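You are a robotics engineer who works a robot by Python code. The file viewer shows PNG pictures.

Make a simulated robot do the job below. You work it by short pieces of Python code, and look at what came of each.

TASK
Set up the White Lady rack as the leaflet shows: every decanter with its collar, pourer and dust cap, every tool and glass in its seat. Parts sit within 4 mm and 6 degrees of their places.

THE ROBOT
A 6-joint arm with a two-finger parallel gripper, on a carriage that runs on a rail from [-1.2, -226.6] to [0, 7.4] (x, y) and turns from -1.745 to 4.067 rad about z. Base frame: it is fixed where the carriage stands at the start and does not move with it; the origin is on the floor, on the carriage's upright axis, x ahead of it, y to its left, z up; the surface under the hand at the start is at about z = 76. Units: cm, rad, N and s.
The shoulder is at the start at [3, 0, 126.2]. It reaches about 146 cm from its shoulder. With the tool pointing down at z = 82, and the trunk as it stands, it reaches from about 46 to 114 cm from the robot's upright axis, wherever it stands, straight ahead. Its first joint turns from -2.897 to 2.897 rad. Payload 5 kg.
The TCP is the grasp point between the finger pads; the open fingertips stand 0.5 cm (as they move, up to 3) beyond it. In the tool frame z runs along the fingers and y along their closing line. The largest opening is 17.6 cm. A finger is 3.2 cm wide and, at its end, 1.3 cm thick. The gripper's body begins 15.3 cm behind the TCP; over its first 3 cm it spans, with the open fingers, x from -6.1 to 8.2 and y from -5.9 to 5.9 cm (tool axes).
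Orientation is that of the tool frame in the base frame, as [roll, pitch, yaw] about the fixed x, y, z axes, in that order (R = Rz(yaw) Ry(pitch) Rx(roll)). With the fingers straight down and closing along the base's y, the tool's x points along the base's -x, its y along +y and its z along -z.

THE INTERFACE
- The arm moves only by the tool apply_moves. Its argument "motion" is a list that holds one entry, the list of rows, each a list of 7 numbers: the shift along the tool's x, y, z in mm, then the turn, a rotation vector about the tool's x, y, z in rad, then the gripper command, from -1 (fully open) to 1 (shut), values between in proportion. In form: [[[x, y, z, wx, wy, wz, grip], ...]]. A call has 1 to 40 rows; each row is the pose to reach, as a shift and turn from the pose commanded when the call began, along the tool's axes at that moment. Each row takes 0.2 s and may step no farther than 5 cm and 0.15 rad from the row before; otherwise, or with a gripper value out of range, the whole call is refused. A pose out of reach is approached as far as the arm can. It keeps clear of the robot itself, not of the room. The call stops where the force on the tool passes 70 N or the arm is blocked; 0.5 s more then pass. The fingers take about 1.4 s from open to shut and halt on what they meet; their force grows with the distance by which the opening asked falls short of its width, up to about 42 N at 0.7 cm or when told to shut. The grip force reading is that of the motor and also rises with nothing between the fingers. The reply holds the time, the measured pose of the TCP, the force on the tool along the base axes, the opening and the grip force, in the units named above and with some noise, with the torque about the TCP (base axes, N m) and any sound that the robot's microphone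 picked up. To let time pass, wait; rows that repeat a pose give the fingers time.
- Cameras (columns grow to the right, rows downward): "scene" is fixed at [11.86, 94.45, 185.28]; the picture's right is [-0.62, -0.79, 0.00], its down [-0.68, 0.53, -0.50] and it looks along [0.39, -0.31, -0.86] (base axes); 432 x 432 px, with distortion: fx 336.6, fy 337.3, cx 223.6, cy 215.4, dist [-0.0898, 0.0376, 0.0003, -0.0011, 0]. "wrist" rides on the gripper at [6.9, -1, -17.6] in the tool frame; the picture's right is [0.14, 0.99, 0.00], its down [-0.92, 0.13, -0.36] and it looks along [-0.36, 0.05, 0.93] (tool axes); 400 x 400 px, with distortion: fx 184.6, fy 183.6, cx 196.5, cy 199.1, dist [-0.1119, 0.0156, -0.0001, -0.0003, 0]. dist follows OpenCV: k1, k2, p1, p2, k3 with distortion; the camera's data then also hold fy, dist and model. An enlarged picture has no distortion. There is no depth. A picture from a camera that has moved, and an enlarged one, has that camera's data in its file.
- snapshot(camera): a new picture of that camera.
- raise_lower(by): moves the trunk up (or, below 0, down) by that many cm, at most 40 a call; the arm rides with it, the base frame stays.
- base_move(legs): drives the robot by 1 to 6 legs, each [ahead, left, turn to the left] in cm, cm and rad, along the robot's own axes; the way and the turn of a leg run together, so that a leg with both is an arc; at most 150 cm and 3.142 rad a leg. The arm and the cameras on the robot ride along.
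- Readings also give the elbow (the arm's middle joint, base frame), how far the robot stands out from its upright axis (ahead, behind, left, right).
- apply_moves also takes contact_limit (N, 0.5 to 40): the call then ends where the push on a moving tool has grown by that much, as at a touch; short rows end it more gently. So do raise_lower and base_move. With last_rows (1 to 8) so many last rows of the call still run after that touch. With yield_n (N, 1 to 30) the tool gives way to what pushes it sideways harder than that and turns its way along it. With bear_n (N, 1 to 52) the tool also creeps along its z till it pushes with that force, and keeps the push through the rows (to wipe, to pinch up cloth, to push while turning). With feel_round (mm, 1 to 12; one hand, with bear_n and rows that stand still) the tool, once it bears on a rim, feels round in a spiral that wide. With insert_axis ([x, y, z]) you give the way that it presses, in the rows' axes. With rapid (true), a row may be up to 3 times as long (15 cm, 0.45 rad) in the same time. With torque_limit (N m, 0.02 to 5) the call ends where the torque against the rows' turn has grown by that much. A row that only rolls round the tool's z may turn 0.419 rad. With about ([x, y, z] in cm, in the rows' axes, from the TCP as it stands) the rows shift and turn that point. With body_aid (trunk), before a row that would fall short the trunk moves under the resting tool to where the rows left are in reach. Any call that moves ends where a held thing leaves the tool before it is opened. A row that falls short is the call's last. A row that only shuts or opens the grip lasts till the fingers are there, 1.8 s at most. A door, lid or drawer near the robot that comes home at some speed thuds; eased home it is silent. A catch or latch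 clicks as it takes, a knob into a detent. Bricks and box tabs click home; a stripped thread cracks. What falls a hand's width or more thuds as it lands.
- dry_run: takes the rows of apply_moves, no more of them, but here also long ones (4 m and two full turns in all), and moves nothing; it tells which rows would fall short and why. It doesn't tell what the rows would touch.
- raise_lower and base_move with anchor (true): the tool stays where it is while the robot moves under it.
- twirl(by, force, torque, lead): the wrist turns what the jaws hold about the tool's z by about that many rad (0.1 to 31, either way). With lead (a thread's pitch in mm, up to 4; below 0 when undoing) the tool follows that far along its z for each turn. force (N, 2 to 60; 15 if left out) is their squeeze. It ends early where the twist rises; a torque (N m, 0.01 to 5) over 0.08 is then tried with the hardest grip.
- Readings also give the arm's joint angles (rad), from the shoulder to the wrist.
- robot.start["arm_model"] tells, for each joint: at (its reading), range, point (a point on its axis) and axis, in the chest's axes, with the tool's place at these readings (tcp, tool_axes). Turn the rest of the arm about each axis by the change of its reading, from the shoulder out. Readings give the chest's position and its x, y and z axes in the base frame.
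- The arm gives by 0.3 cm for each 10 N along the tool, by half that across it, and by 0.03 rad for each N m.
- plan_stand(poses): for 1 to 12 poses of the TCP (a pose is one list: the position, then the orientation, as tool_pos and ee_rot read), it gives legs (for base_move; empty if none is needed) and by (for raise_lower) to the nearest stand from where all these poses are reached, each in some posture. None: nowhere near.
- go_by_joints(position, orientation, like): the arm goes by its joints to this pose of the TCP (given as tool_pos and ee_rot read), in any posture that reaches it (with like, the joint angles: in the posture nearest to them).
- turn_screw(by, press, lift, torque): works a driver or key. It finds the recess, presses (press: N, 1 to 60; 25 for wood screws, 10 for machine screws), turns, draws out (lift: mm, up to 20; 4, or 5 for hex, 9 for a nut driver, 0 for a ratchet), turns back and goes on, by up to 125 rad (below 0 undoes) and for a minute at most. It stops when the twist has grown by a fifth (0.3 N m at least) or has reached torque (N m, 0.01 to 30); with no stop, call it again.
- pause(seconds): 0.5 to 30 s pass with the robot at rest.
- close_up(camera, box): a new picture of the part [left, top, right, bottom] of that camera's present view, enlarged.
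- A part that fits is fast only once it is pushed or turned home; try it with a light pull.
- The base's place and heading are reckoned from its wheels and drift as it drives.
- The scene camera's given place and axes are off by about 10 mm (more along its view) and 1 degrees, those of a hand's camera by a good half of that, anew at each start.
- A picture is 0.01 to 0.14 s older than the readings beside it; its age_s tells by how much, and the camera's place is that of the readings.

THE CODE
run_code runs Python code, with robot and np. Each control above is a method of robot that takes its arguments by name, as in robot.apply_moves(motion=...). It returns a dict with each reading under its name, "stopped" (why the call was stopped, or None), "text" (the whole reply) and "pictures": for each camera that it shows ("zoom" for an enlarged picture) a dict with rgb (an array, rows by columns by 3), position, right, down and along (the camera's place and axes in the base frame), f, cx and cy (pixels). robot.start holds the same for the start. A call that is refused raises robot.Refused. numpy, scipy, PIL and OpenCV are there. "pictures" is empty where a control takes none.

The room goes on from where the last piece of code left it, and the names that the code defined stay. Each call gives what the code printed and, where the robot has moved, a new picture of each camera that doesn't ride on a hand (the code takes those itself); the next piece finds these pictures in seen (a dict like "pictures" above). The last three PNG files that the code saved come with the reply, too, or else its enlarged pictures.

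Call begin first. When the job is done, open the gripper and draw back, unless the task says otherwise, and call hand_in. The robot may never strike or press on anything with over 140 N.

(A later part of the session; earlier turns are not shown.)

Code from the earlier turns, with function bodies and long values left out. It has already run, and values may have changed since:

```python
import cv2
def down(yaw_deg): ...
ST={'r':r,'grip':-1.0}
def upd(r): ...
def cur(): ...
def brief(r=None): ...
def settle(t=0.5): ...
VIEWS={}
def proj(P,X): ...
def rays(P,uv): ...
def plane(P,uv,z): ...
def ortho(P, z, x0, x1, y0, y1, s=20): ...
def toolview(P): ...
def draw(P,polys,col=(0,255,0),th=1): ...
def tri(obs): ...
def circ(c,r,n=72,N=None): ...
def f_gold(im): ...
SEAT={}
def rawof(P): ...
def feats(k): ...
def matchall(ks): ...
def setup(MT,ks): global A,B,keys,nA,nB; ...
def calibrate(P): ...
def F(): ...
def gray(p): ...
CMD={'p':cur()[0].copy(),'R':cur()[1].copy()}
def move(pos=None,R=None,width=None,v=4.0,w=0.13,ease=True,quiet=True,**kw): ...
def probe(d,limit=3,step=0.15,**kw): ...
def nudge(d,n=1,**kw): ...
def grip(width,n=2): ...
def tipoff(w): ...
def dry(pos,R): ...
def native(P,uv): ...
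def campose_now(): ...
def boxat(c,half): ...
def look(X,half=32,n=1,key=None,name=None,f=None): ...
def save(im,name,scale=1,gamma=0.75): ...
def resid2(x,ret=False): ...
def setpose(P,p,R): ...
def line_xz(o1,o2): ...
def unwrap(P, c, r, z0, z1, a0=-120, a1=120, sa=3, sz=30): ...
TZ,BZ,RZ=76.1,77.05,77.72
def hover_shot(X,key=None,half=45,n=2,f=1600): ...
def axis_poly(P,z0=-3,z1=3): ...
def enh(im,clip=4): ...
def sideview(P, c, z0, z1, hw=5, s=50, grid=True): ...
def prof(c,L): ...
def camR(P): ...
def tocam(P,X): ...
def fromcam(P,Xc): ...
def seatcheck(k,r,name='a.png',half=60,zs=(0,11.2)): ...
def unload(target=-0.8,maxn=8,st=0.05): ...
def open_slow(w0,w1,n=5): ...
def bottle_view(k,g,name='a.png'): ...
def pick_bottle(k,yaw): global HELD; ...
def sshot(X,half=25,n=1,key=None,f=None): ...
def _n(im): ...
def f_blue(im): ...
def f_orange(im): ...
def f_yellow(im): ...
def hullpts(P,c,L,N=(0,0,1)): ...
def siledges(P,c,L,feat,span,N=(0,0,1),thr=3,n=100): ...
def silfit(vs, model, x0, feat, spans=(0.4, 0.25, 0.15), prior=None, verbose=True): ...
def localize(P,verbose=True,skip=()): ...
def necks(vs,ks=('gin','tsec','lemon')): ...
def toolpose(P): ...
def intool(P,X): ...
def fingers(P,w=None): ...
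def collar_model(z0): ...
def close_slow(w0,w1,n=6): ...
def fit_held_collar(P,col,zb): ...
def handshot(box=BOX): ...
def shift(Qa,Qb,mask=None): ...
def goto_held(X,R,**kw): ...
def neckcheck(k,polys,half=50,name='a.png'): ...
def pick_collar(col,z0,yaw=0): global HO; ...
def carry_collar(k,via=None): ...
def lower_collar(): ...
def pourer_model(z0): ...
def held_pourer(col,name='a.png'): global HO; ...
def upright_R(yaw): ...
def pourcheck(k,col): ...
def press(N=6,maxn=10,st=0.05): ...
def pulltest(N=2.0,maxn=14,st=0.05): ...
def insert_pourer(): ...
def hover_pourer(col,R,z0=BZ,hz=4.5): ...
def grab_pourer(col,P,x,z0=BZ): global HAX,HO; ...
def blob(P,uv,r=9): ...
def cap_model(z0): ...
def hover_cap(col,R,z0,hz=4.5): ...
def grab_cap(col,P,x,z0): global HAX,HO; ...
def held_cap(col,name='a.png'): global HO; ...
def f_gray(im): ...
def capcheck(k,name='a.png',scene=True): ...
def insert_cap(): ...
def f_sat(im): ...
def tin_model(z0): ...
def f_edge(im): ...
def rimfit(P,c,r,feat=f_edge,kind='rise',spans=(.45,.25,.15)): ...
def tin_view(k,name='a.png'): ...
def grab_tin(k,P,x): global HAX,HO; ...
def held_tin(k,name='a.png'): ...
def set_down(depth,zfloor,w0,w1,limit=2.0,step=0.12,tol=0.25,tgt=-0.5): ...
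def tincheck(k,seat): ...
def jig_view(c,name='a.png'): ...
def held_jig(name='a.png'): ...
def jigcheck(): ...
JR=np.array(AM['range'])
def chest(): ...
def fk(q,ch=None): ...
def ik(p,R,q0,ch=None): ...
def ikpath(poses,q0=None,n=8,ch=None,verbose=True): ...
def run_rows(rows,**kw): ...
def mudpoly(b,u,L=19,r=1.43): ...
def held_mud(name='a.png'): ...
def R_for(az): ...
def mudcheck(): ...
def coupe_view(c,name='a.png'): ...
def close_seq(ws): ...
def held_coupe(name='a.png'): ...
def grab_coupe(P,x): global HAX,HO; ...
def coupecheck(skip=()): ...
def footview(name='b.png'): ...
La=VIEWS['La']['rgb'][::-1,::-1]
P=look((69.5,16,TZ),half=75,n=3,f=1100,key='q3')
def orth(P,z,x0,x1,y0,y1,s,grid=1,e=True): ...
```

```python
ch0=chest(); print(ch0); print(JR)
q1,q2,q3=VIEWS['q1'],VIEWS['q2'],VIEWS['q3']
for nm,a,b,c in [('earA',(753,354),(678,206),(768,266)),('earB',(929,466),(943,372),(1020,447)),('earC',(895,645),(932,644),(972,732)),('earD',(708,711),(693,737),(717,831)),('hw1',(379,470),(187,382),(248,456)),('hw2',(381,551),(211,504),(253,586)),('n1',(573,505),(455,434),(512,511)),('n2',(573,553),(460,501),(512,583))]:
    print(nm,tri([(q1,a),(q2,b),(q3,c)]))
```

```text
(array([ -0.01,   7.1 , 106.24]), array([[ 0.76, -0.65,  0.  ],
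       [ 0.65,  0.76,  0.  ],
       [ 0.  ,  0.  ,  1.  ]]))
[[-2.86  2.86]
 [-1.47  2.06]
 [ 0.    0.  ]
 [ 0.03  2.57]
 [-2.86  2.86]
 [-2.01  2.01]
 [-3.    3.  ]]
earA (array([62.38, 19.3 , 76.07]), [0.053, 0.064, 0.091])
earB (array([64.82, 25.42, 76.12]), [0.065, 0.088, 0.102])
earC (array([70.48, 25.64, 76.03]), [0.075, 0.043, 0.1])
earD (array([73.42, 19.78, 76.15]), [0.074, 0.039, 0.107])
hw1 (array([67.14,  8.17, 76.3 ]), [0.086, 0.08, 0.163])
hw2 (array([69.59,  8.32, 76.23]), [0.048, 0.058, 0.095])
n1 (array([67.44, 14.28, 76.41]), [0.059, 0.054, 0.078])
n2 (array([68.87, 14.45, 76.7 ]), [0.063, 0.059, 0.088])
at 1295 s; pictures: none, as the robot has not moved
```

```python
for zc in (103.5,126.2,132,138):
    ch=(np.array([0,7.1,zc]),ch0[1]); print('--- chest',zc)
    ikpath([((68,20.3,79),down(90)),((68,13,96.5),down(90)),((44,13,96.5),down(90)),((44,20.2,88),down(90)),((44,20.2,80.6),down(90)),((37.2,33,90),down(90)),((37.2,33,81),down(90)),((32.5,95,90),down(90)),((32.5,95,79),down(90))],ch=ch,n=20)
# pins
print([k for k in VIEWS if k[0] in 'cdrtb'])
ims=[]
for k in ['q0','r0','r1','r2','r3','t0','c0','c1','c5','c6','sc']:
    P=VIEWS[k]; uv=proj(P,np.array([44,18,RZ]))[0]; print(k,P['position'].round(1),uv.round(0))
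```

```text
--- chest 103.5
[68.  20.3 79. ] q [ 0.53  0.64  2.06  0.    0.44 -1.4 ] margin 0.51 err 0.00 jump 0.08 elbow [ 44.  16. 153.] wrist [ 68.  20. 112.]
[68.  13.  96.5] q [ 0.64  0.42  1.97 -0.    0.75 -1.51] margin 0.51 err 0.00 jump 0.02 elbow [ 33.  11. 161.] wrist [ 68.  13. 130.]
[44.  13.  96.5] q [ 0.61  0.13  2.45 -0.    0.56 -1.48] margin 0.12 err 0.00 jump 0.03 elbow [ 15.  10. 167.] wrist [ 44.  13. 130.]
[44.  20.2 88. ] q [ 0.44  0.3   2.51  0.    0.34 -1.31] margin 0.06 err 0.00 jump 0.01 elbow [ 25.  15. 164.] wrist [ 44.  20. 121.]
[44.  20.2 80.6] q [ 0.44  0.45  2.56  0.    0.13 -1.31] margin 0.01 err 0.00 jump 0.01 elbow [ 34.  17. 160.] wrist [ 44.  20. 114.]
[37.2 33.  90. ] q [ 0.1   0.25  2.51  0.    0.38 -0.97] margin 0.01 err 0.00 jump 0.02 elbow [ 19.  21. 165.] wrist [ 37.  33. 123.]
[37.2 33.  81. ] q [ 0.1   0.44  2.57  0.    0.13 -0.97] margin -0.01 err 0.00 jump 0.01 elbow [ 28.  27. 160.] wrist [ 37.  33. 114.]
[32.5 95.  90. ] q [-0.53  0.8   1.37 -0.    0.98 -0.34] margin 0.03 err 0.00 jump 0.09 elbow [ 19.  56. 146.] wrist [ 33.  95. 123.]
[32.5 95.  79. ] q [-0.53  0.89  1.42 -0.    0.83 -0.34] margin 1.03 err 0.00 jump 0.01 elbow [ 20.  59. 141.] wrist [ 33.  95. 112.]
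--- chest 126.2
[68.  20.3 79. ] q [ 0.53  0.98  2.04  0.    0.12 -1.4 ] margin 0.53 err 0.00 jump 0.08 elbow [ 58.  19. 158.] wrist [ 68.  20. 112.]
[68.  13.  96.5] q [ 0.64  0.71  2.09  0.    0.34 -1.51] margin 0.48 err 0.00 jump 0.01 elbow [ 48.  12. 173.] wrist [ 68.  13. 130.]
[44.  13.  96.5] q [ 0.61  0.61  2.61 -0.   -0.07 -1.48] margin -0.04 err 0.00 jump 0.07 elbow [ 43.  13. 177.] wrist [ 44.  13. 130.]
[44.  20.2 88. ] q [ 0.44  0.8   2.58 -0.   -0.24 -1.31] margin -0.04 err 0.00 jump 0.01 elbow [ 50.  22. 168.] wrist [ 44.  20. 121.]
[44.  20.2 80.6] q [ 0.44  0.97  2.55 -0.   -0.37 -1.31] margin -0.01 err 0.00 jump 0.01 elbow [ 56.  24. 159.] wrist [ 44.  20. 114.]
[37.2 33.  90. ] q [ 0.1   0.76  2.6  -0.   -0.21 -0.97] margin -0.03 err 0.00 jump 0.02 elbow [ 42.  36. 170.] wrist [ 37.  33. 123.]
[37.2 33.  81. ] q [ 0.1   0.96  2.56 -0.   -0.39 -0.97] margin -0.03 err 0.00 jump 0.01 elbow [ 48.  41. 160.] wrist [ 37.  33. 114.]
[32.5 95.  90. ] q [-0.53  1.02  1.43 -0.    0.69 -0.34] margin 0.03 err 0.00 jump 0.09 elbow [ 21.  63. 157.] wrist [ 33.  95. 123.]
[32.5 95.  79. ] q [-0.53  1.15  1.4  -0.    0.59 -0.34] margin 0.91 err 0.00 jump 0.01 elbow [ 23.  67. 149.] wrist [ 33.  95. 112.]
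--- chest 132
[68.  20.3 79. ] q [ 0.53  1.07  2.01  0.    0.06 -1.4 ] margin 0.56 err 0.00 jump 0.08 elbow [ 61.  19. 159.] wrist [ 68.  20. 112.]
[68.  13.  96.5] q [ 0.64  0.8   2.09  0.    0.26 -1.51] margin 0.48 err 0.00 jump 0.01 elbow [ 52.  12. 174.] wrist [ 68.  13. 130.]
[44.  13.  96.5] q [ 0.61  0.74  2.61 -0.   -0.21 -1.48] margin -0.04 err 0.00 jump 0.03 elbow [ 49.  14. 177.] wrist [ 44.  13. 130.]
[44.  20.2 88. ] q [ 0.44  0.93  2.55 -0.   -0.34 -1.31] margin -0.04 err 0.00 jump 0.01 elbow [ 55.  23. 167.] wrist [ 44.  20. 121.]
[44.  20.2 80.6] q [ 0.44  1.09  2.5  -0.   -0.45 -1.31] margin 0.01 err 0.00 jump 0.01 elbow [ 60.  24. 158.] wrist [ 44.  20. 114.]
[37.2 33.  90. ] q [ 0.1   0.89  2.58 -0.   -0.33 -0.97] margin -0.01 err 0.00 jump 0.02 elbow [ 46.  39. 169.] wrist [ 37.  33. 123.]
[37.2 33.  81. ] q [ 0.1   1.09  2.52 -0.   -0.47 -0.97] margin -0.01 err 0.00 jump 0.01 elbow [ 51.  43. 158.] wrist [ 37.  33. 114.]
[32.5 95.  90. ] q [-0.53  1.08  1.42 -0.    0.64 -0.34] margin 0.07 err 0.00 jump 0.08 elbow [ 22.  65. 158.] wrist [ 33.  95. 123.]
[32.5 95.  79. ] q [-0.53  1.22  1.37 -0.    0.55 -0.34] margin 0.84 err 0.00 jump 0.01 elbow [ 23.  68. 150.] wrist [ 33.  95. 112.]
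--- chest 138
[68.  20.3 79. ] q [ 0.53  1.17  1.96  0.    0.01 -1.41] margin 0.60 err 0.00 jump 0.08 elbow [ 63.  19. 159.] wrist [ 68.  20. 112.]
[68.  13.  96.5] q [ 0.64  0.89  2.08  0.    0.17 -1.51] margin 0.49 err 0.00 jump 0.01 elbow [ 56.  12. 175.] wrist [ 68.  13. 130.]
[44.  13.  96.5] q [ 0.61  0.88  2.59 -0.   -0.33 -1.48] margin -0.03 err 0.00 jump 0.03 elbow [ 55.  14. 176.] wrist [ 44.  13. 130.]
[44.  20.2 88. ] q [ 0.44  1.06  2.52 -0.   -0.43 -1.31] margin -0.02 err 0.00 jump 0.01 elbow [ 59.  24. 166.] wrist [ 44.  20. 121.]
[44.  20.2 80.6] q [ 0.44  1.2   2.45 -0.   -0.51 -1.31] margin 0.05 err 0.00 jump 0.01 elbow [ 62.  25. 157.] wrist [ 44.  20. 114.]
[37.2 33.  90. ] q [ 0.1   1.02  2.55 -0.   -0.43 -0.97] margin 0.02 err 0.00 jump 0.02 elbow [ 50.  42. 168.] wrist [ 37.  33. 123.]
[37.2 33.  81. ] q [ 0.1   1.2   2.47 -0.   -0.53 -0.97] margin 0.02 err 0.00 jump 0.01 elbow [ 54.  44. 157.] wrist [ 37.  33. 114.]
[32.5 95.  90. ] q [-0.53  1.16  1.4  -0.    0.59 -0.34] margin 0.12 err 0.00 jump 0.08 elbow [ 23.  67. 160.] wrist [ 33.  95. 123.]
[32.5 95.  79. ] q [-0.53  1.3   1.32 -0.    0.52 -0.34] margin 0.76 err 0.00 jump 0.01 elbow [ 23.  69. 151.] wrist [ 33.  95. 112.]
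['c0', 'c1', 'c2', 'c3', 'c4', 'c5', 'c6', 'd0', 'd1', 'd2', 'b0', 'b1', 'b2', 'r0', 'r1', 'r2', 'r3', 't0']
q0 [ 40.4  21.4 128.6] [497. 463.]
r0 [ 41.6  44.4 122.7] [-64. 135.]
r1 [ 56.3  72.2 122.5] [ 117. 1010.]
r2 [ 41.6  44.6 126.7] [ -0. 137.]
r3 [ 66.3  44.2 128.7] [1197.  606.]
t0 [ 65.7  17.6 128.6] [ 667. -437.]
c0 [ 47.5  34.4 124.7] [424. 465.]
c1 [ 53.1  35.8 120.5] [750.  65.]
c5 [ 53.3  31.2 120.6] [432. 682.]
c6 [ 66.8  37.  133.8] [408. 613.]
sc [ 12.6  93.8 184.2] [1094.  411.]
at 1295 s; pictures: none, as the robot has not moved
```

```python
move((76,24,112),down(0),v=3.5)
move((47,28,113),down(0),v=3.5); brief()
P=look((43,22,RZ),half=80,n=3,f=1100,key='q4'); save(P,'a.png')
ch=(np.array([0,-7,103.6]),ch0[1])
ikpath([((68,20.3,79),down(90)),((68,13,96.5),down(90)),((44,13,96.5),down(90)),((44,20.2,88),down(90)),((44,20.2,80.6),down(90)),((37.2,33,90),down(90)),((37.2,33,81),down(90)),((32.5,95,90),down(90)),((32.5,95,79),down(90))],ch=ch,n=20)
```

```text
t 1301.0 pos [ 46.97  28.07 113.09] rpy [ 179.8    0.1 -180. ] F [0.1, 0.8, 0.1] meanF [0.08, 0.02, 0.27] Tq [-0.02, 0.01, 0.04] w 12.02 gf 0.2 stop None snd {}
[68.  20.3 79. ] q [ 0.33  0.67  1.97 -0.    0.5  -1.2 ] margin 0.41 err 0.00 jump 0.08 elbow [ 43.  11. 152.] wrist [ 68.  20. 112.]
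[68.  13.  96.5] q [ 0.43  0.45  1.92 -0.    0.77 -1.3 ] margin 0.59 err 0.00 jump 0.02 elbow [ 33.   3. 160.] wrist [ 68.  13. 130.]
[44.  13.  96.5] q [ 0.29  0.18  2.38 -0.    0.58 -1.16] margin 0.18 err 0.00 jump 0.03 elbow [ 17.   1. 167.] wrist [ 44.  13. 130.]
[44.  20.2 88. ] q [ 0.16  0.35  2.4   0.    0.39 -1.03] margin 0.17 err 0.00 jump 0.01 elbow [ 25.   9. 163.] wrist [ 44.  20. 121.]
[44.  20.2 80.6] q [ 0.16  0.49  2.44  0.    0.21 -1.03] margin 0.13 err 0.00 jump 0.01 elbow [ 32.  13. 159.] wrist [ 44.  20. 114.]
[37.2 33.  90. ] q [-0.13  0.35  2.32 -0.    0.47 -0.74] margin 0.13 err 0.00 jump 0.01 elbow [ 20.  14. 163.] wrist [ 37.  33. 123.]
[37.2 33.  81. ] q [-0.13  0.5   2.38  0.    0.27 -0.74] margin 0.19 err 0.00 jump 0.01 elbow [ 26.  21. 159.] wrist [ 37.  33. 114.]
[32.5 95.  90. ] q [-0.58  1.04  0.83 -0.    1.27 -0.29] margin 0.23 err 0.00 jump 0.15 elbow [ 19.  51. 133.] wrist [ 33.  95. 123.]
[32.5 95.  79. ] q [-0.58  1.11  0.91 -0.    1.12 -0.29] margin 0.74 err 0.00 jump 0.01 elbow [ 20.  53. 129.] wrist [ 33.  95. 112.]
at 1301 s; pictures: scene, a.png
```

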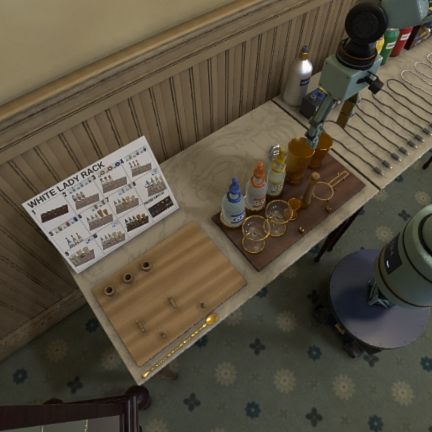

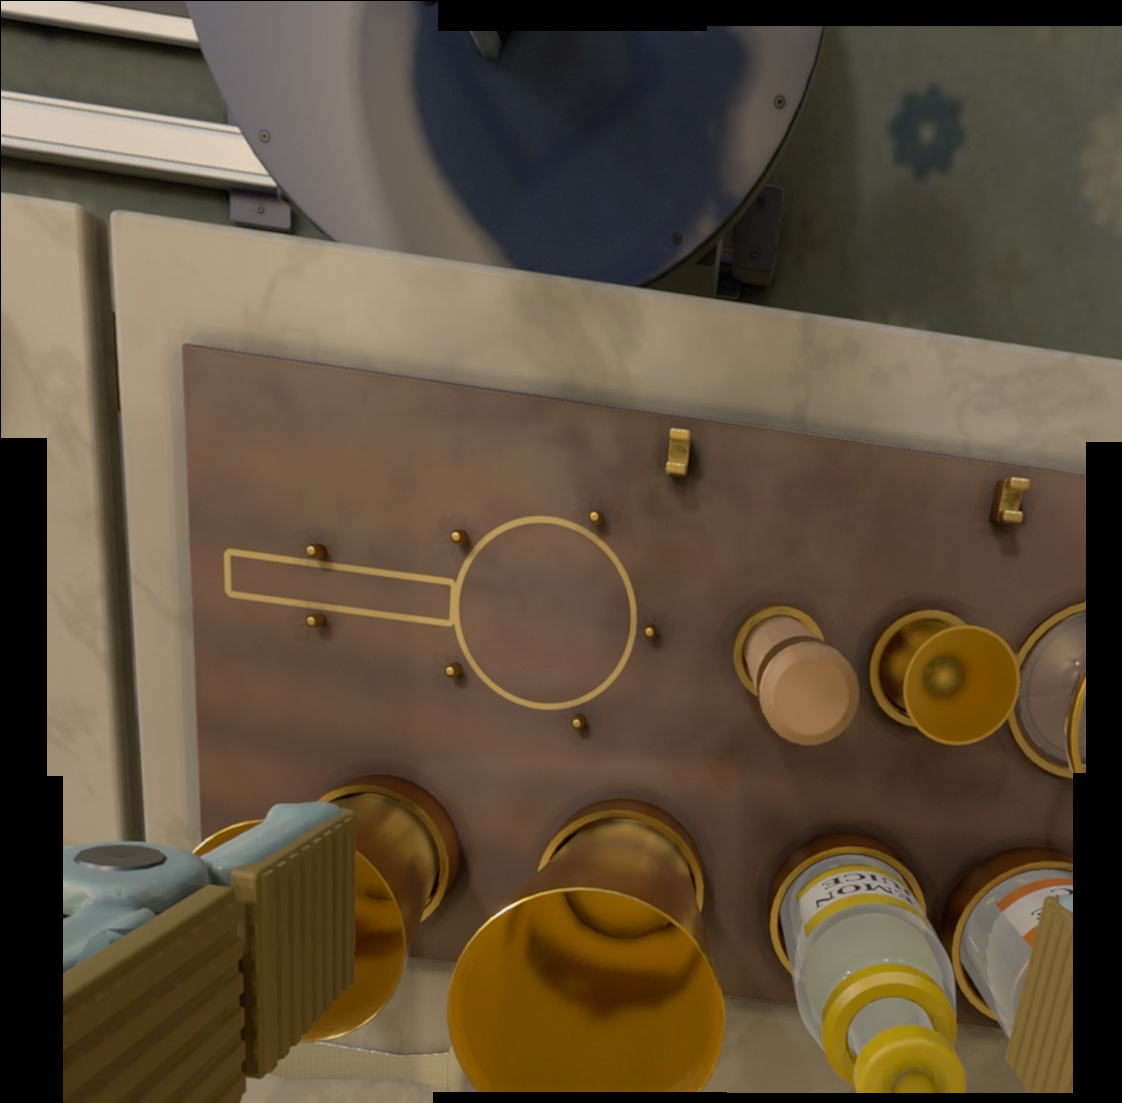

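```python
h=ST['r']['robot x, y, heading'][2]; d=np.array([-0.077,-15.0]); leg=[float(d@[np.cos(h),np.sin(h)]),float(d@[-np.sin(h),np.cos(h)]),0.0]; print(leg)
r=upd(robot.base_move(legs=[leg])); print(r['text'])
r=upd(robot.raise_lower(by=-2.0)); print(r['stopped']); settle(); brief(); print(ST['r']['chest position'],ST['r']['robot x, y, heading'],ST['r']['trunk travel left (down, up)'])
CMD['p'],CMD['R']=cur()
```

```text
[-9.710730269764085, -11.432744492373104, 0.0]
t: 1302.6
tool_pos: [46.96, 13.15, 113.01]
ee_rot: [3.138, 0.001, -3.142]
wrist_force: [-0.8, 0.3, -0.1]
wrist_torque: [-0.06, -0.1, 0.03]
grip_width: 12.02
grip_force: 0.1
joint angles: [0.298, 0.058, 0.0, 2.154, 0.002, 0.929, 0.403]
elbow: [10.11, -2.47, 170.79]
trunk travel left (down, up): [-2.9, 32.1]
robot x, y, heading: [-0.09, -8.17, 0.7]
stands out: [56.4, 167.3, 39.5, 192.3]
chest position: [-0.06, -7.91, 106.23]
chest axes: [[0.7631, 0.6462, 0.0001], [-0.6462, 0.7631, -0.0002], [-0.0002, 0.0001, 1.0]]
None
t 1304.1 pos [ 46.94  13.04 110.99] rpy [ 179.8    0.1 -180. ] F [0.0, -0.1, 0.7] meanF [0.07, 0.3, 0.03] Tq [0.02, 0.01, 0.02] w 12.02 gf 0.1 stop None snd {}
[-0.03, -8.06, 104.22] [0.25, -8.15, 0.705] [-0.9, 34.1]
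at 1304 s; pictures: scene
```

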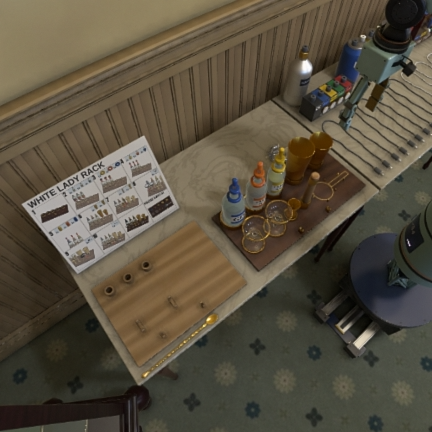

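```python
move((47,28,113),down(0),v=3.5); brief()
P=look((43,22,RZ),half=80,n=3,f=1100,key='q5')
A=ortho(VIEWS['q4'],RZ,33,50,3,42,30); B=ortho(P,RZ,33,50,3,42,30)
A=A if isinstance(A,np.ndarray) else A['rgb']; B=B if isinstance(B,np.ndarray) else B['rgb']
ga,gb=[cv2.cvtColor(np.ascontiguousarray(x),cv2.COLOR_RGB2GRAY).astype(np.float32) for x in (A,B)]
M=np.eye(2,3,dtype=np.float32); mask=np.zeros(ga.shape,np.uint8); mask[20:-20,400:-20]=255; mask[330:-20,30:]=255
cc_,M=cv2.findTransformECC(ga,gb,M,cv2.MOTION_EUCLIDEAN,(3,200,1e-6),mask,5); print(cc_,M.tolist())
def w2p(X): return np.array([(42-X[1])*30,(50-X[0])*30,1])
for X in [(44,20.5),(37.2,40),(44,8)]:
    u=M@w2p(X); print(X,'->',50-u[1]/30-X[0],42-u[0]/30-X[1])
save(np.dstack([ga,gb,gb]).astype(np.uint8),'a.png')
```

```text
t 1306.4 pos [ 46.97  28.05 112.98] rpy [179.8   0.1 180. ] F [0.4, 0.7, -0.3] meanF [-0.15, -0.16, -0.14] Tq [0.01, -0.01, -0.01] w 12.02 gf 0.1 stop None snd {}
0.8676180063136748 [[0.9999975562095642, -0.0022157980129122734, 1.1209566593170166], [0.0022157980129122734, 0.9999975562095642, -2.529402494430542]]
(44, 20.5) -> 0.03668842194601751 -0.02401789240538932
(37.2, 40) -> 0.07991310097277449 -0.008998119831083784
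(44, 8) -> 0.008990946784614096 -0.02398734502494193
at 1306 s; pictures: scene, a.png
```

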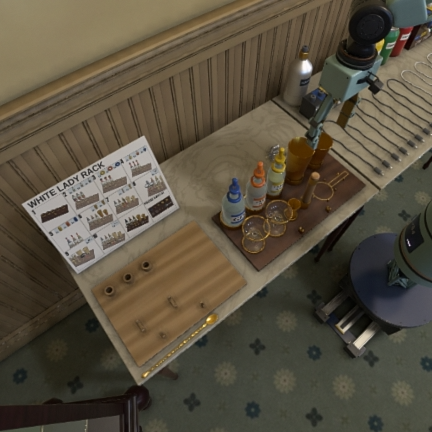

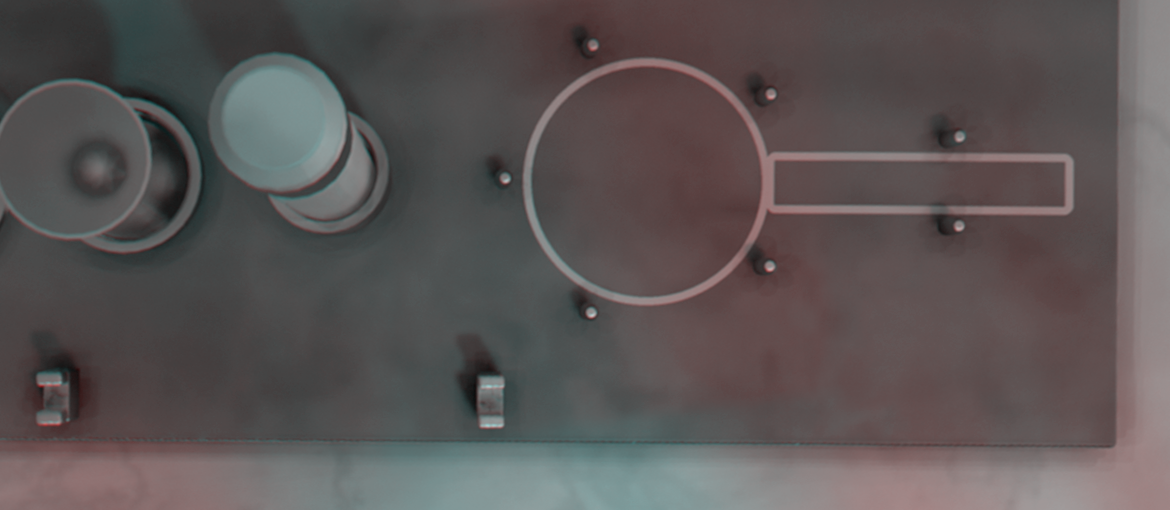

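```python
move((43,14,110),down(90),width=10,v=3.5)
move((42,10,92),down(90),v=3); brief()
P=look((43,18,RZ),half=70,n=2,f=1100,key='q6'); localize(P,skip=('gin','tsec','lemon','tinL','tinS','jig','mud','cp1','cp2')); save(P,'a.png')
P=look((37.2,33,79.5),half=36,n=1,f=2000,key='q7'); save(P,'b.png')
S=sshot((37.2,33,79),22,n=2,key='q8'); save(enh(S['rgb']),'c.png')
```

```text
t 1313.9 pos [41.99 10.05 91.95] rpy [179.9  -0.2 -90. ] F [-0.8, 0.6, 0.2] meanF [0.31, -0.18, -0.45] Tq [0.02, 0.02, -0.01] w 10.05 gf 0.0 stop None snd {}
localize [-0.02 -0.04  0.04] [0.08 0.62 0.19] {'strn': 89}
at 1314 s; pictures: scene, a.png, b.png, c.png
```

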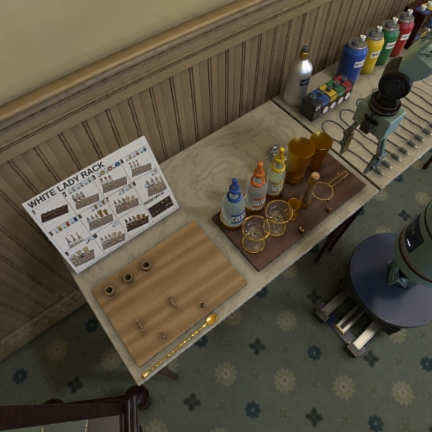

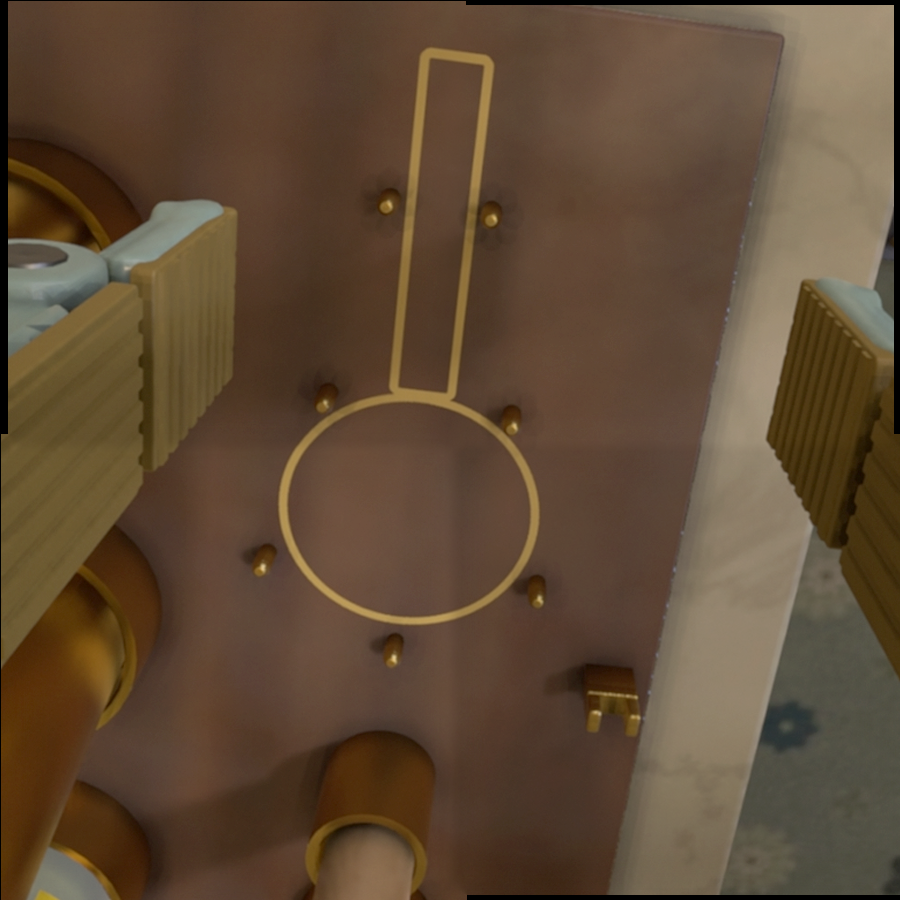

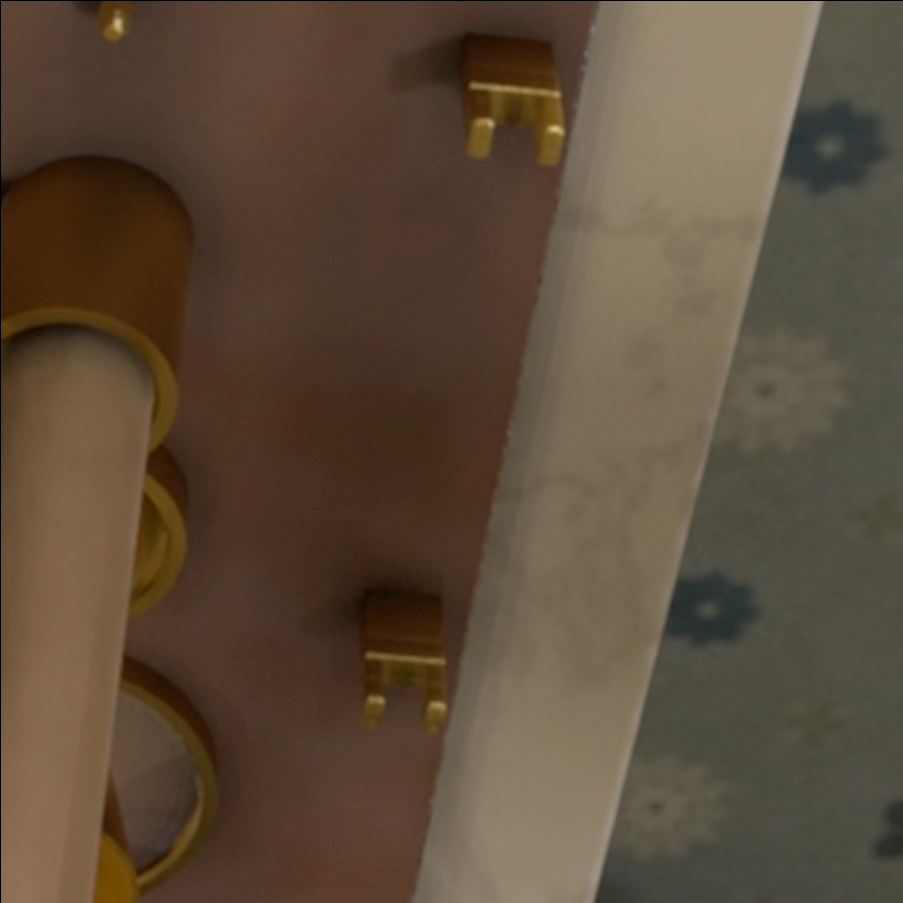

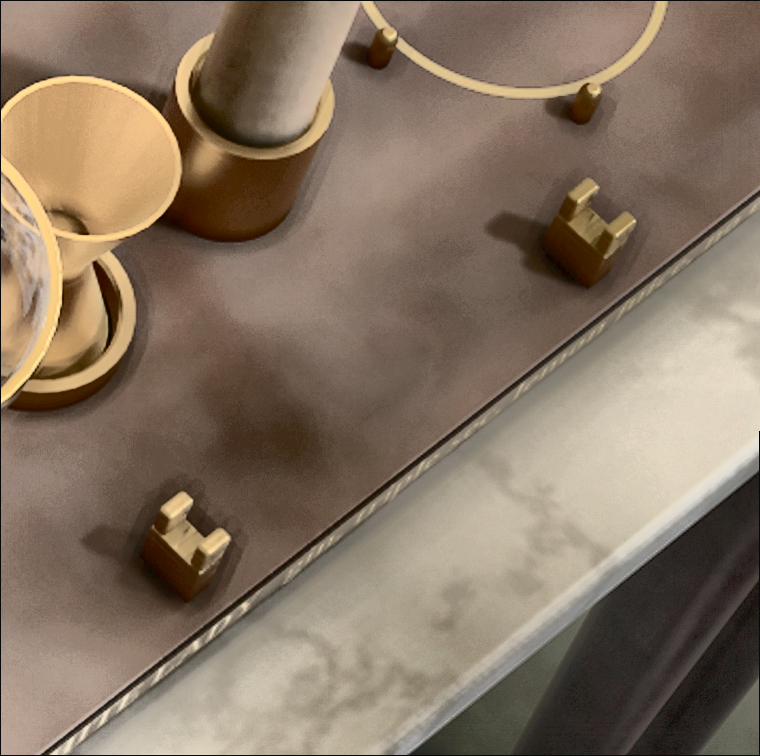

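```python
q0,q4,q6,q7,q8=[VIEWS[k] for k in('q0','q4','q6','q7','q8')]
localize(q4,skip=('gin','tsec','lemon','tinL','tinS','jig','mud','cp1','cp2'))
PIN={}
for nm,a,b,c in [('p0',(669,490),(650,632),(392,660)),('pb',(588,585),(577,722),(261,569)),('pf',(617,368),(595,516),(538,600)),('qb',(456,531),(451,671),(324,406)),('qf',(468,389),(456,537),(513,427)),('hb',(312,477),(312,621),(387,206)),('hf',(315,404),(312,550),(491,219))]:
    X,e=tri([(q0,a),(q4,b),(q6,c)]); PIN[nm]=X; print(nm,X,e,'r',np.linalg.norm(X[:2]-SEAT['strn'][:2]).round(2))
FK={}
for nm,a,b,c in [('F1b',(677,470),(481,138),(583,188)),('F1f',(680,433),(550,145),(621,221)),('F2b',(1013,517),(374,711),(177,501)),('F2f',(1020,483),(435,716),(214,538))]:
    X,e=tri([(q4,a),(q7,b),(q8,c)]); FK[nm]=X; print(nm,X,e, tri([(q4,a),(q7,b)])[0])
# fork base corners and shoulder
print(plane(q7,np.array([[464,35],[551,42],[366,592],[441,595]]),RZ))
print(plane(q8,np.array([[591,288],[543,243],[188,601],[141,556]]),RZ))
for uv in [(470,85),(560,93),(367,655),(445,661)]:
    d=rays(q7,uv)[0]; yy=25.45 if uv[1]<300 else 39.55; print(q7['position']+d*(yy-q7['position'][1])/d[1])
```

```text
localize [ 0.03 -0.01 -0.01] [-0.09 -1.18  0.15] {'strn': 89}
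p0 [44.08 25.27 78.81] [0.026, 0.016, 0.022] r 4.8
pb [48.38 22.4  78.82] [0.008, 0.011, 0.003] r 4.76
pf [39.68 22.47 78.79] [0.027, 0.006, 0.024] r 4.79
qb [46.8  16.63 78.87] [0.039, 0.024, 0.057] r 4.74
qf [41.21 16.63 78.85] [0.02, 0.029, 0.049] r 4.76
hb [45.41 10.49 78.84] [0.019, 0.038, 0.033] r 10.07
hf [42.53 10.51 78.83] [0.036, 0.017, 0.021] r 10.07
F1b [37.53 25.73 80.27] [0.073, 0.021, 0.068] [37.54 25.78 80.17]
F1f [36.26 25.71 80.29] [0.067, 0.071, 0.043] [36.26 25.76 80.19]
F2b [37.61 39.69 80.28] [0.078, 0.048, 0.055] [37.61 39.81 80.13]
F2f [36.36 39.7  80.26] [0.076, 0.061, 0.05] [36.35 39.81 80.11]
[[37.74 25.43 77.72]
 [36.13 25.39 77.72]
 [37.8  39.43 77.72]
 [36.23 39.32 77.72]]
[[35.98 26.01 77.72]
 [37.62 25.98 77.72]
 [36.13 40.02 77.72]
 [37.69 40.04 77.72]]
[37.71 25.45 79.17]
[36.09 25.45 79.13]
[37.77 39.55 79.1 ]
[36.17 39.55 79.08]
at 1314 s; pictures: none, as the robot has not moved
```

```python
move((43,10,104),down(90),v=3.5)
move((68,12,104),down(92.3),v=3.5)
move((68.2,20,99),down(92.3),width=9.6,v=3); brief()
P=look((67.8,16,TZ),half=62,n=2,f=1300,key='q9'); save(P,'a.png')
save(np.hstack([orth(P,TZ+.9,60,75,14,27,45),orth(P,RZ,60,75,14,27,45)]),'b.png')
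save(np.hstack([orth(q1,TZ+.9,60,75,14,27,45),orth(q3,TZ+.9,60,75,14,27,45)]),'c.png')
```

```text
t 1321.1 pos [68.08 19.91 98.83] rpy [179.9   0.1 -87.6] F [1.0, 0.4, 0.1] meanF [0.2, -0.26, -0.28] Tq [0.0, 0.02, -0.03] w 9.66 gf 0.1 stop None snd {}
at 1321 s; pictures: scene, a.png, b.png, c.png
```

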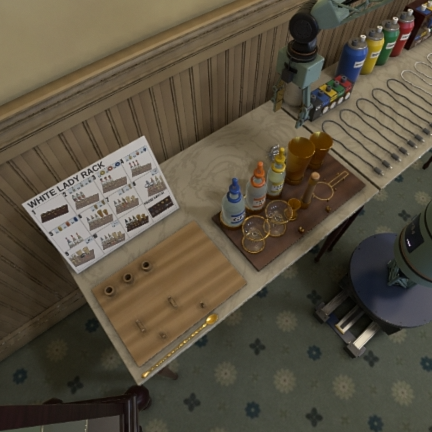

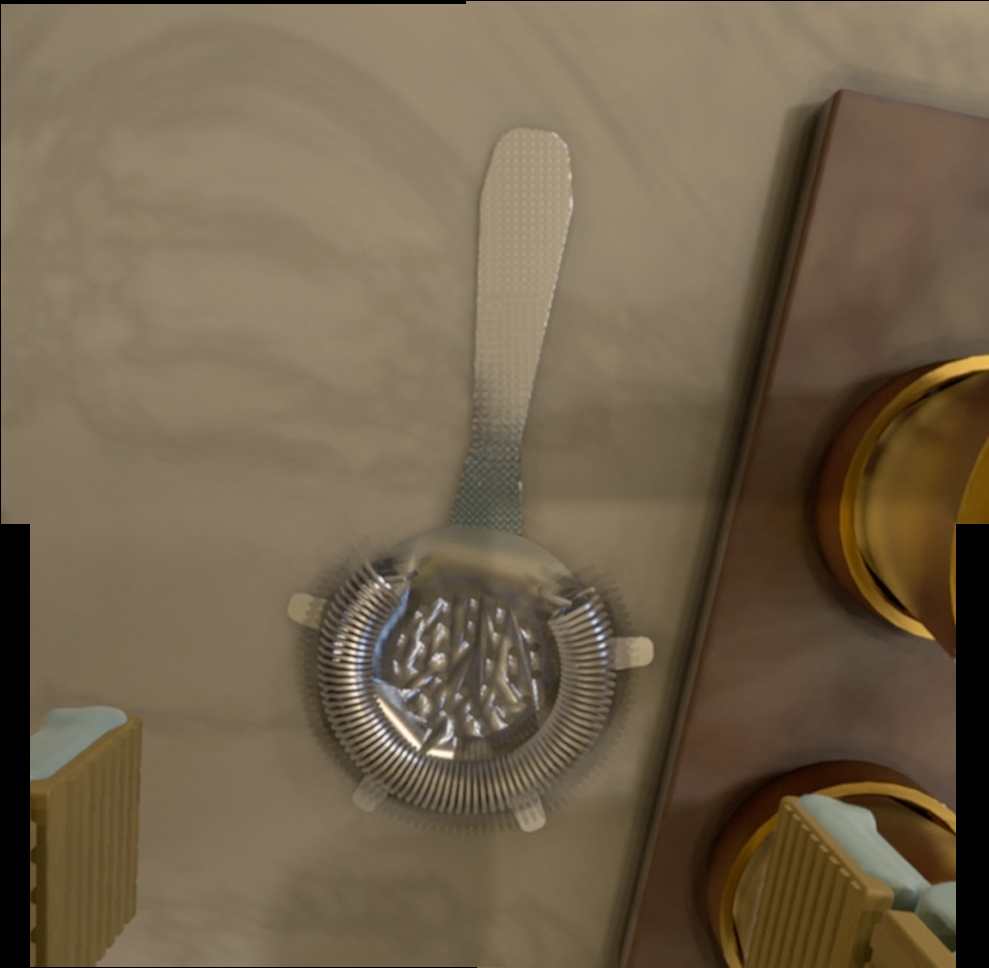

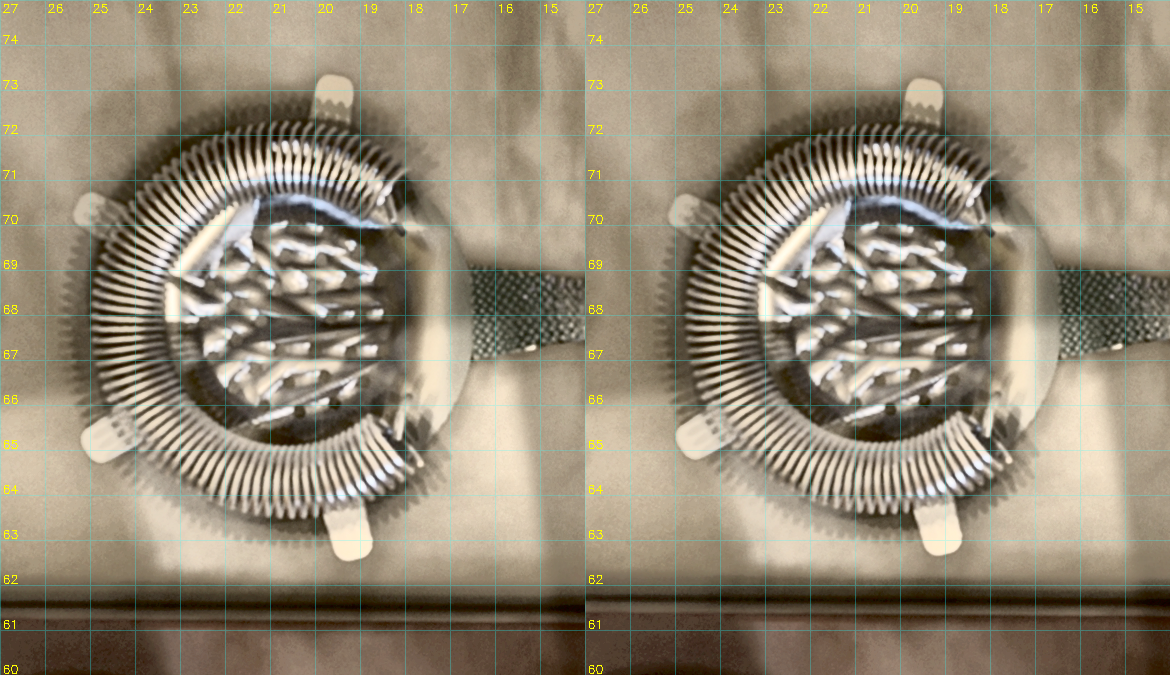

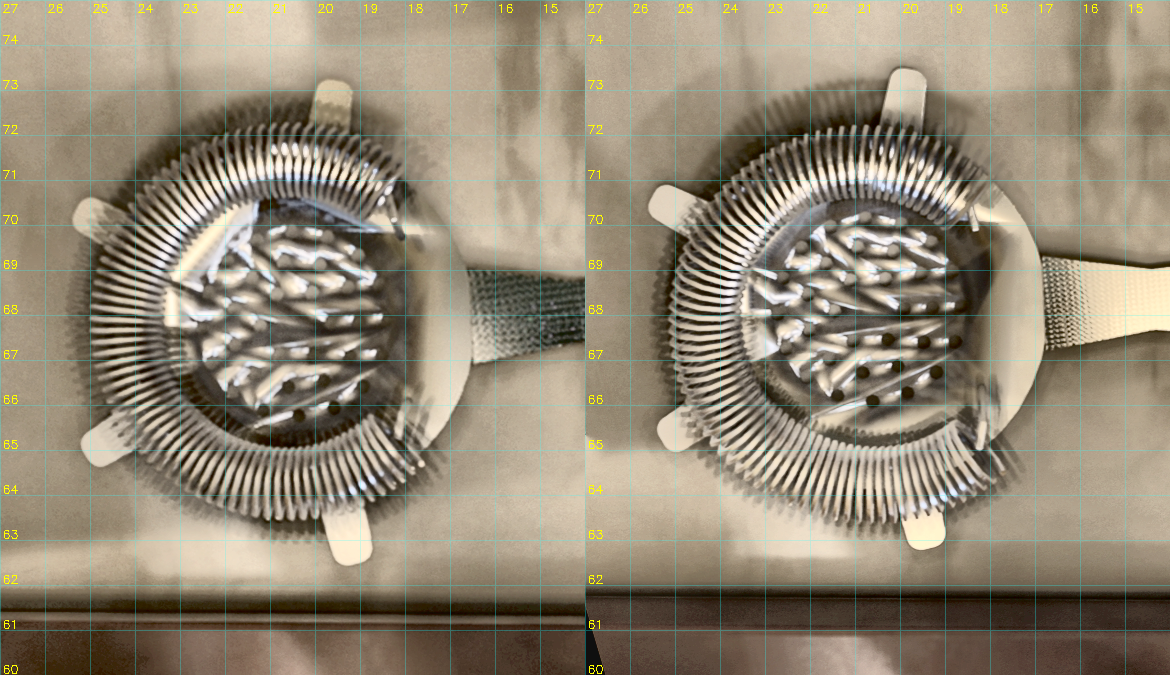

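```python
tp,tR=cur()
ims=[]
for sg in (1,-1):
    P=look(tp+tR@np.array([1.6,sg*5.8,0]),half=36,n=1,f=2000,key='h'); p,R=toolpose(P)
    s=70; ys=np.arange(0,5*s)/s+3.8; zs=np.arange(0,8*s)/s-4.5
    Y,Z=np.meshgrid(ys*sg,zs); X=np.stack([np.full(Y.size,1.5),Y.ravel(),Z.ravel()],1)@R.T+p
    uv=proj(P,X).astype(np.float32); o=cv2.remap(P['rgb'],uv[:,0].reshape(Y.shape),uv[:,1].reshape(Y.shape),cv2.INTER_LINEAR); o=np.ascontiguousarray(o)
    for y_ in np.arange(4,8.8,.5): cv2.line(o,(int((y_-3.8)*s),0),(int((y_-3.8)*s),o.shape[0]),(0,255,255),1); cv2.putText(o,'%g'%y_,(int((y_-3.8)*s),12),0,.35,(255,255,0))
    for z_ in np.arange(-4,3.5,1): cv2.line(o,(0,int((z_+4.5)*s)),(o.shape[1],int((z_+4.5)*s)),(0,255,255),1); cv2.putText(o,'%g'%z_,(0,int((z_+4.5)*s)-2),0,.4,(255,255,0))
    ims.append(o); save(P,'b.png')
save(np.hstack(ims),'a.png',1.5)
S=sshot(tp+[0,0,1],22,key='hs'); save(enh(S['rgb']),'c.png',2)
```

```text
at 1321 s; pictures: b.png, a.png, c.png
```

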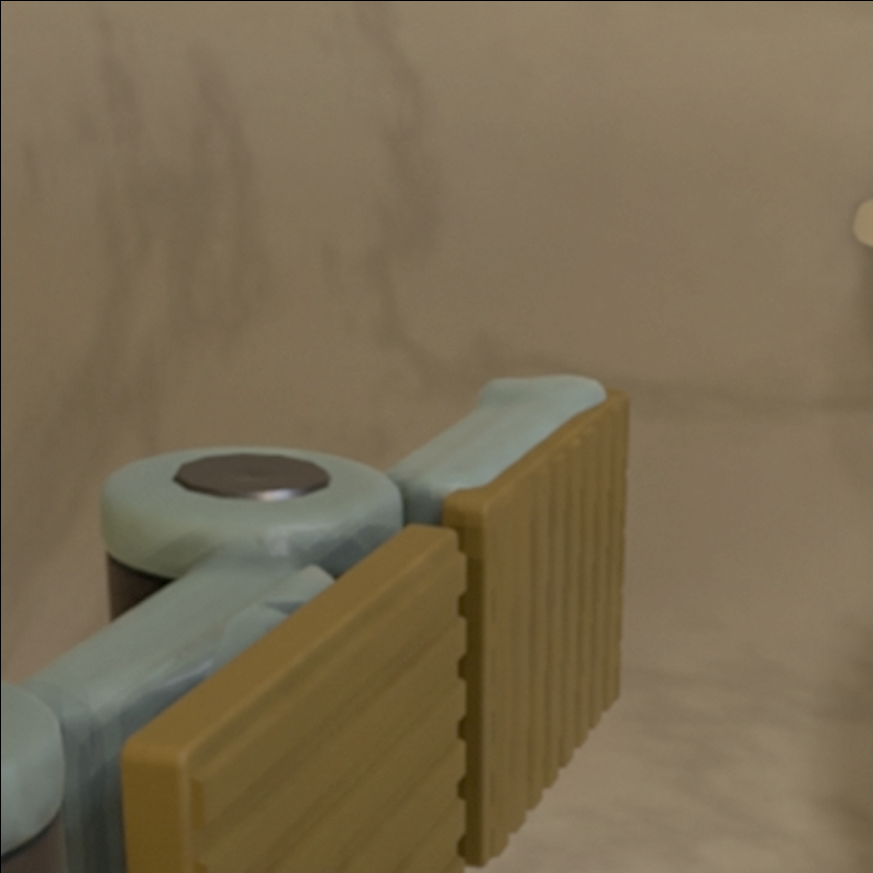

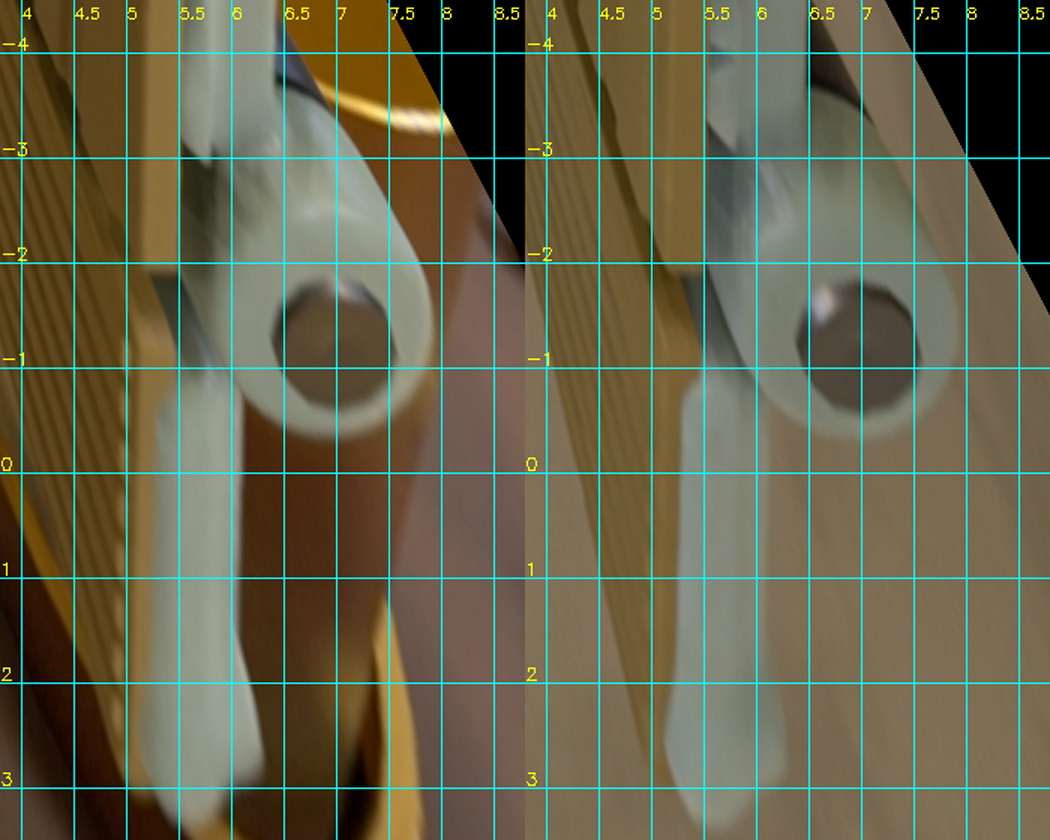

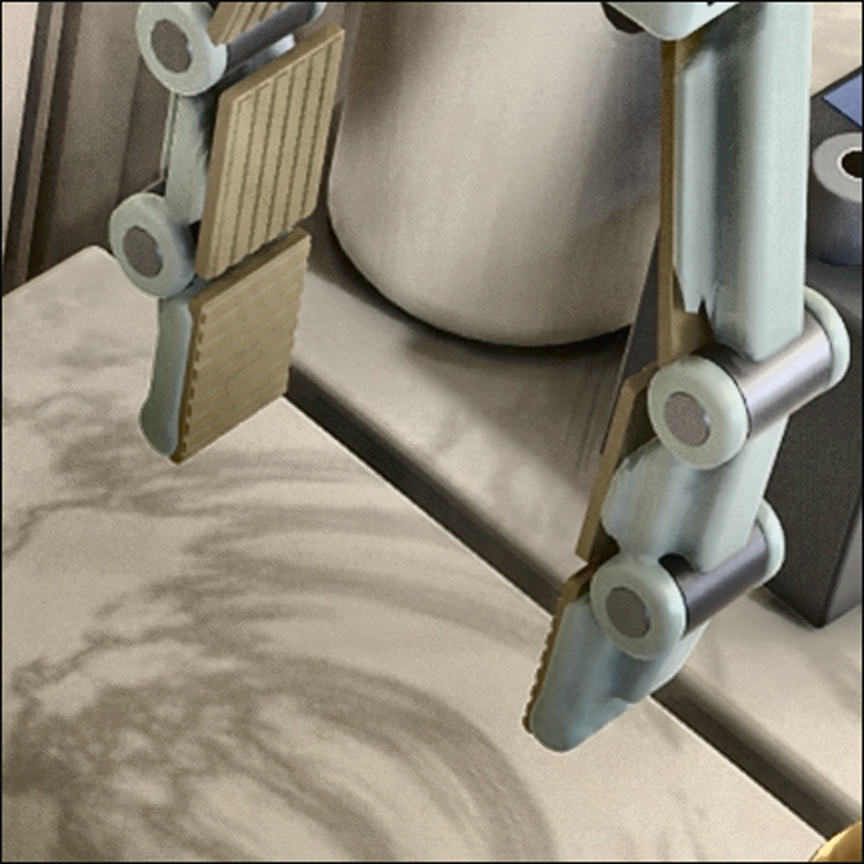

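```python
SC=np.array([67.88,20.62]); SY=2.3
R=down(90+SY); ax=np.array([-np.sin(np.radians(SY)),np.cos(np.radians(SY))])
tgt=SC-0.5*ax
move((tgt[0]+.3,tgt[1],90),R,v=2)
move((tgt[0]+.1,tgt[1],81.2),R,v=1.2,contact_limit=3); print(ST['stop']); brief()
def strn_polys(c,yaw,z):
    a=np.radians(yaw); Rm=np.array([[np.cos(a),-np.sin(a)],[np.sin(a),np.cos(a)]])
    def T(p,zz): p=np.array(p,float)@Rm.T+c; return np.c_[p,np.full(len(p),zz)]
    hd=[(1.05,-4),(.73,-6.3),(1.23,-12.4),(.9,-13.7),(.5,-14.15),(-.5,-14.15),(-.9,-13.7),(-1.23,-12.4),(-.73,-6.3),(-1.05,-4)]
    o=[T(hd,z+.12)]
    for e in(30,-30,101.3,-101.3):
        u=np.array([np.sin(np.radians(e)),np.cos(np.radians(e))]); n=np.array([u[1],-u[0]])
        o.append(T([u*4.4+n*.45,u*5.62+n*.42,u*5.62-n*.42,u*4.4-n*.45],z+.1))
    o.append(circ(np.r_[c,z+.9],4.4))
    return o
P=look((67.8,16,TZ),half=100,n=3,f=950,key='h'); save(draw(P,strn_polys(SC,SY,TZ)+fingers(P)),'a.png')
```

```text
None
t 1328.0 pos [68.03 20.11 81.3 ] rpy [179.9   0.1 -87.6] F [-0.4, 0.2, -0.1] meanF [0.04, -0.3, 0.15] Tq [-0.03, -0.01, -0.03] w 9.66 gf 0.1 stop None snd {}
at 1328 s; pictures: scene, a.png
```

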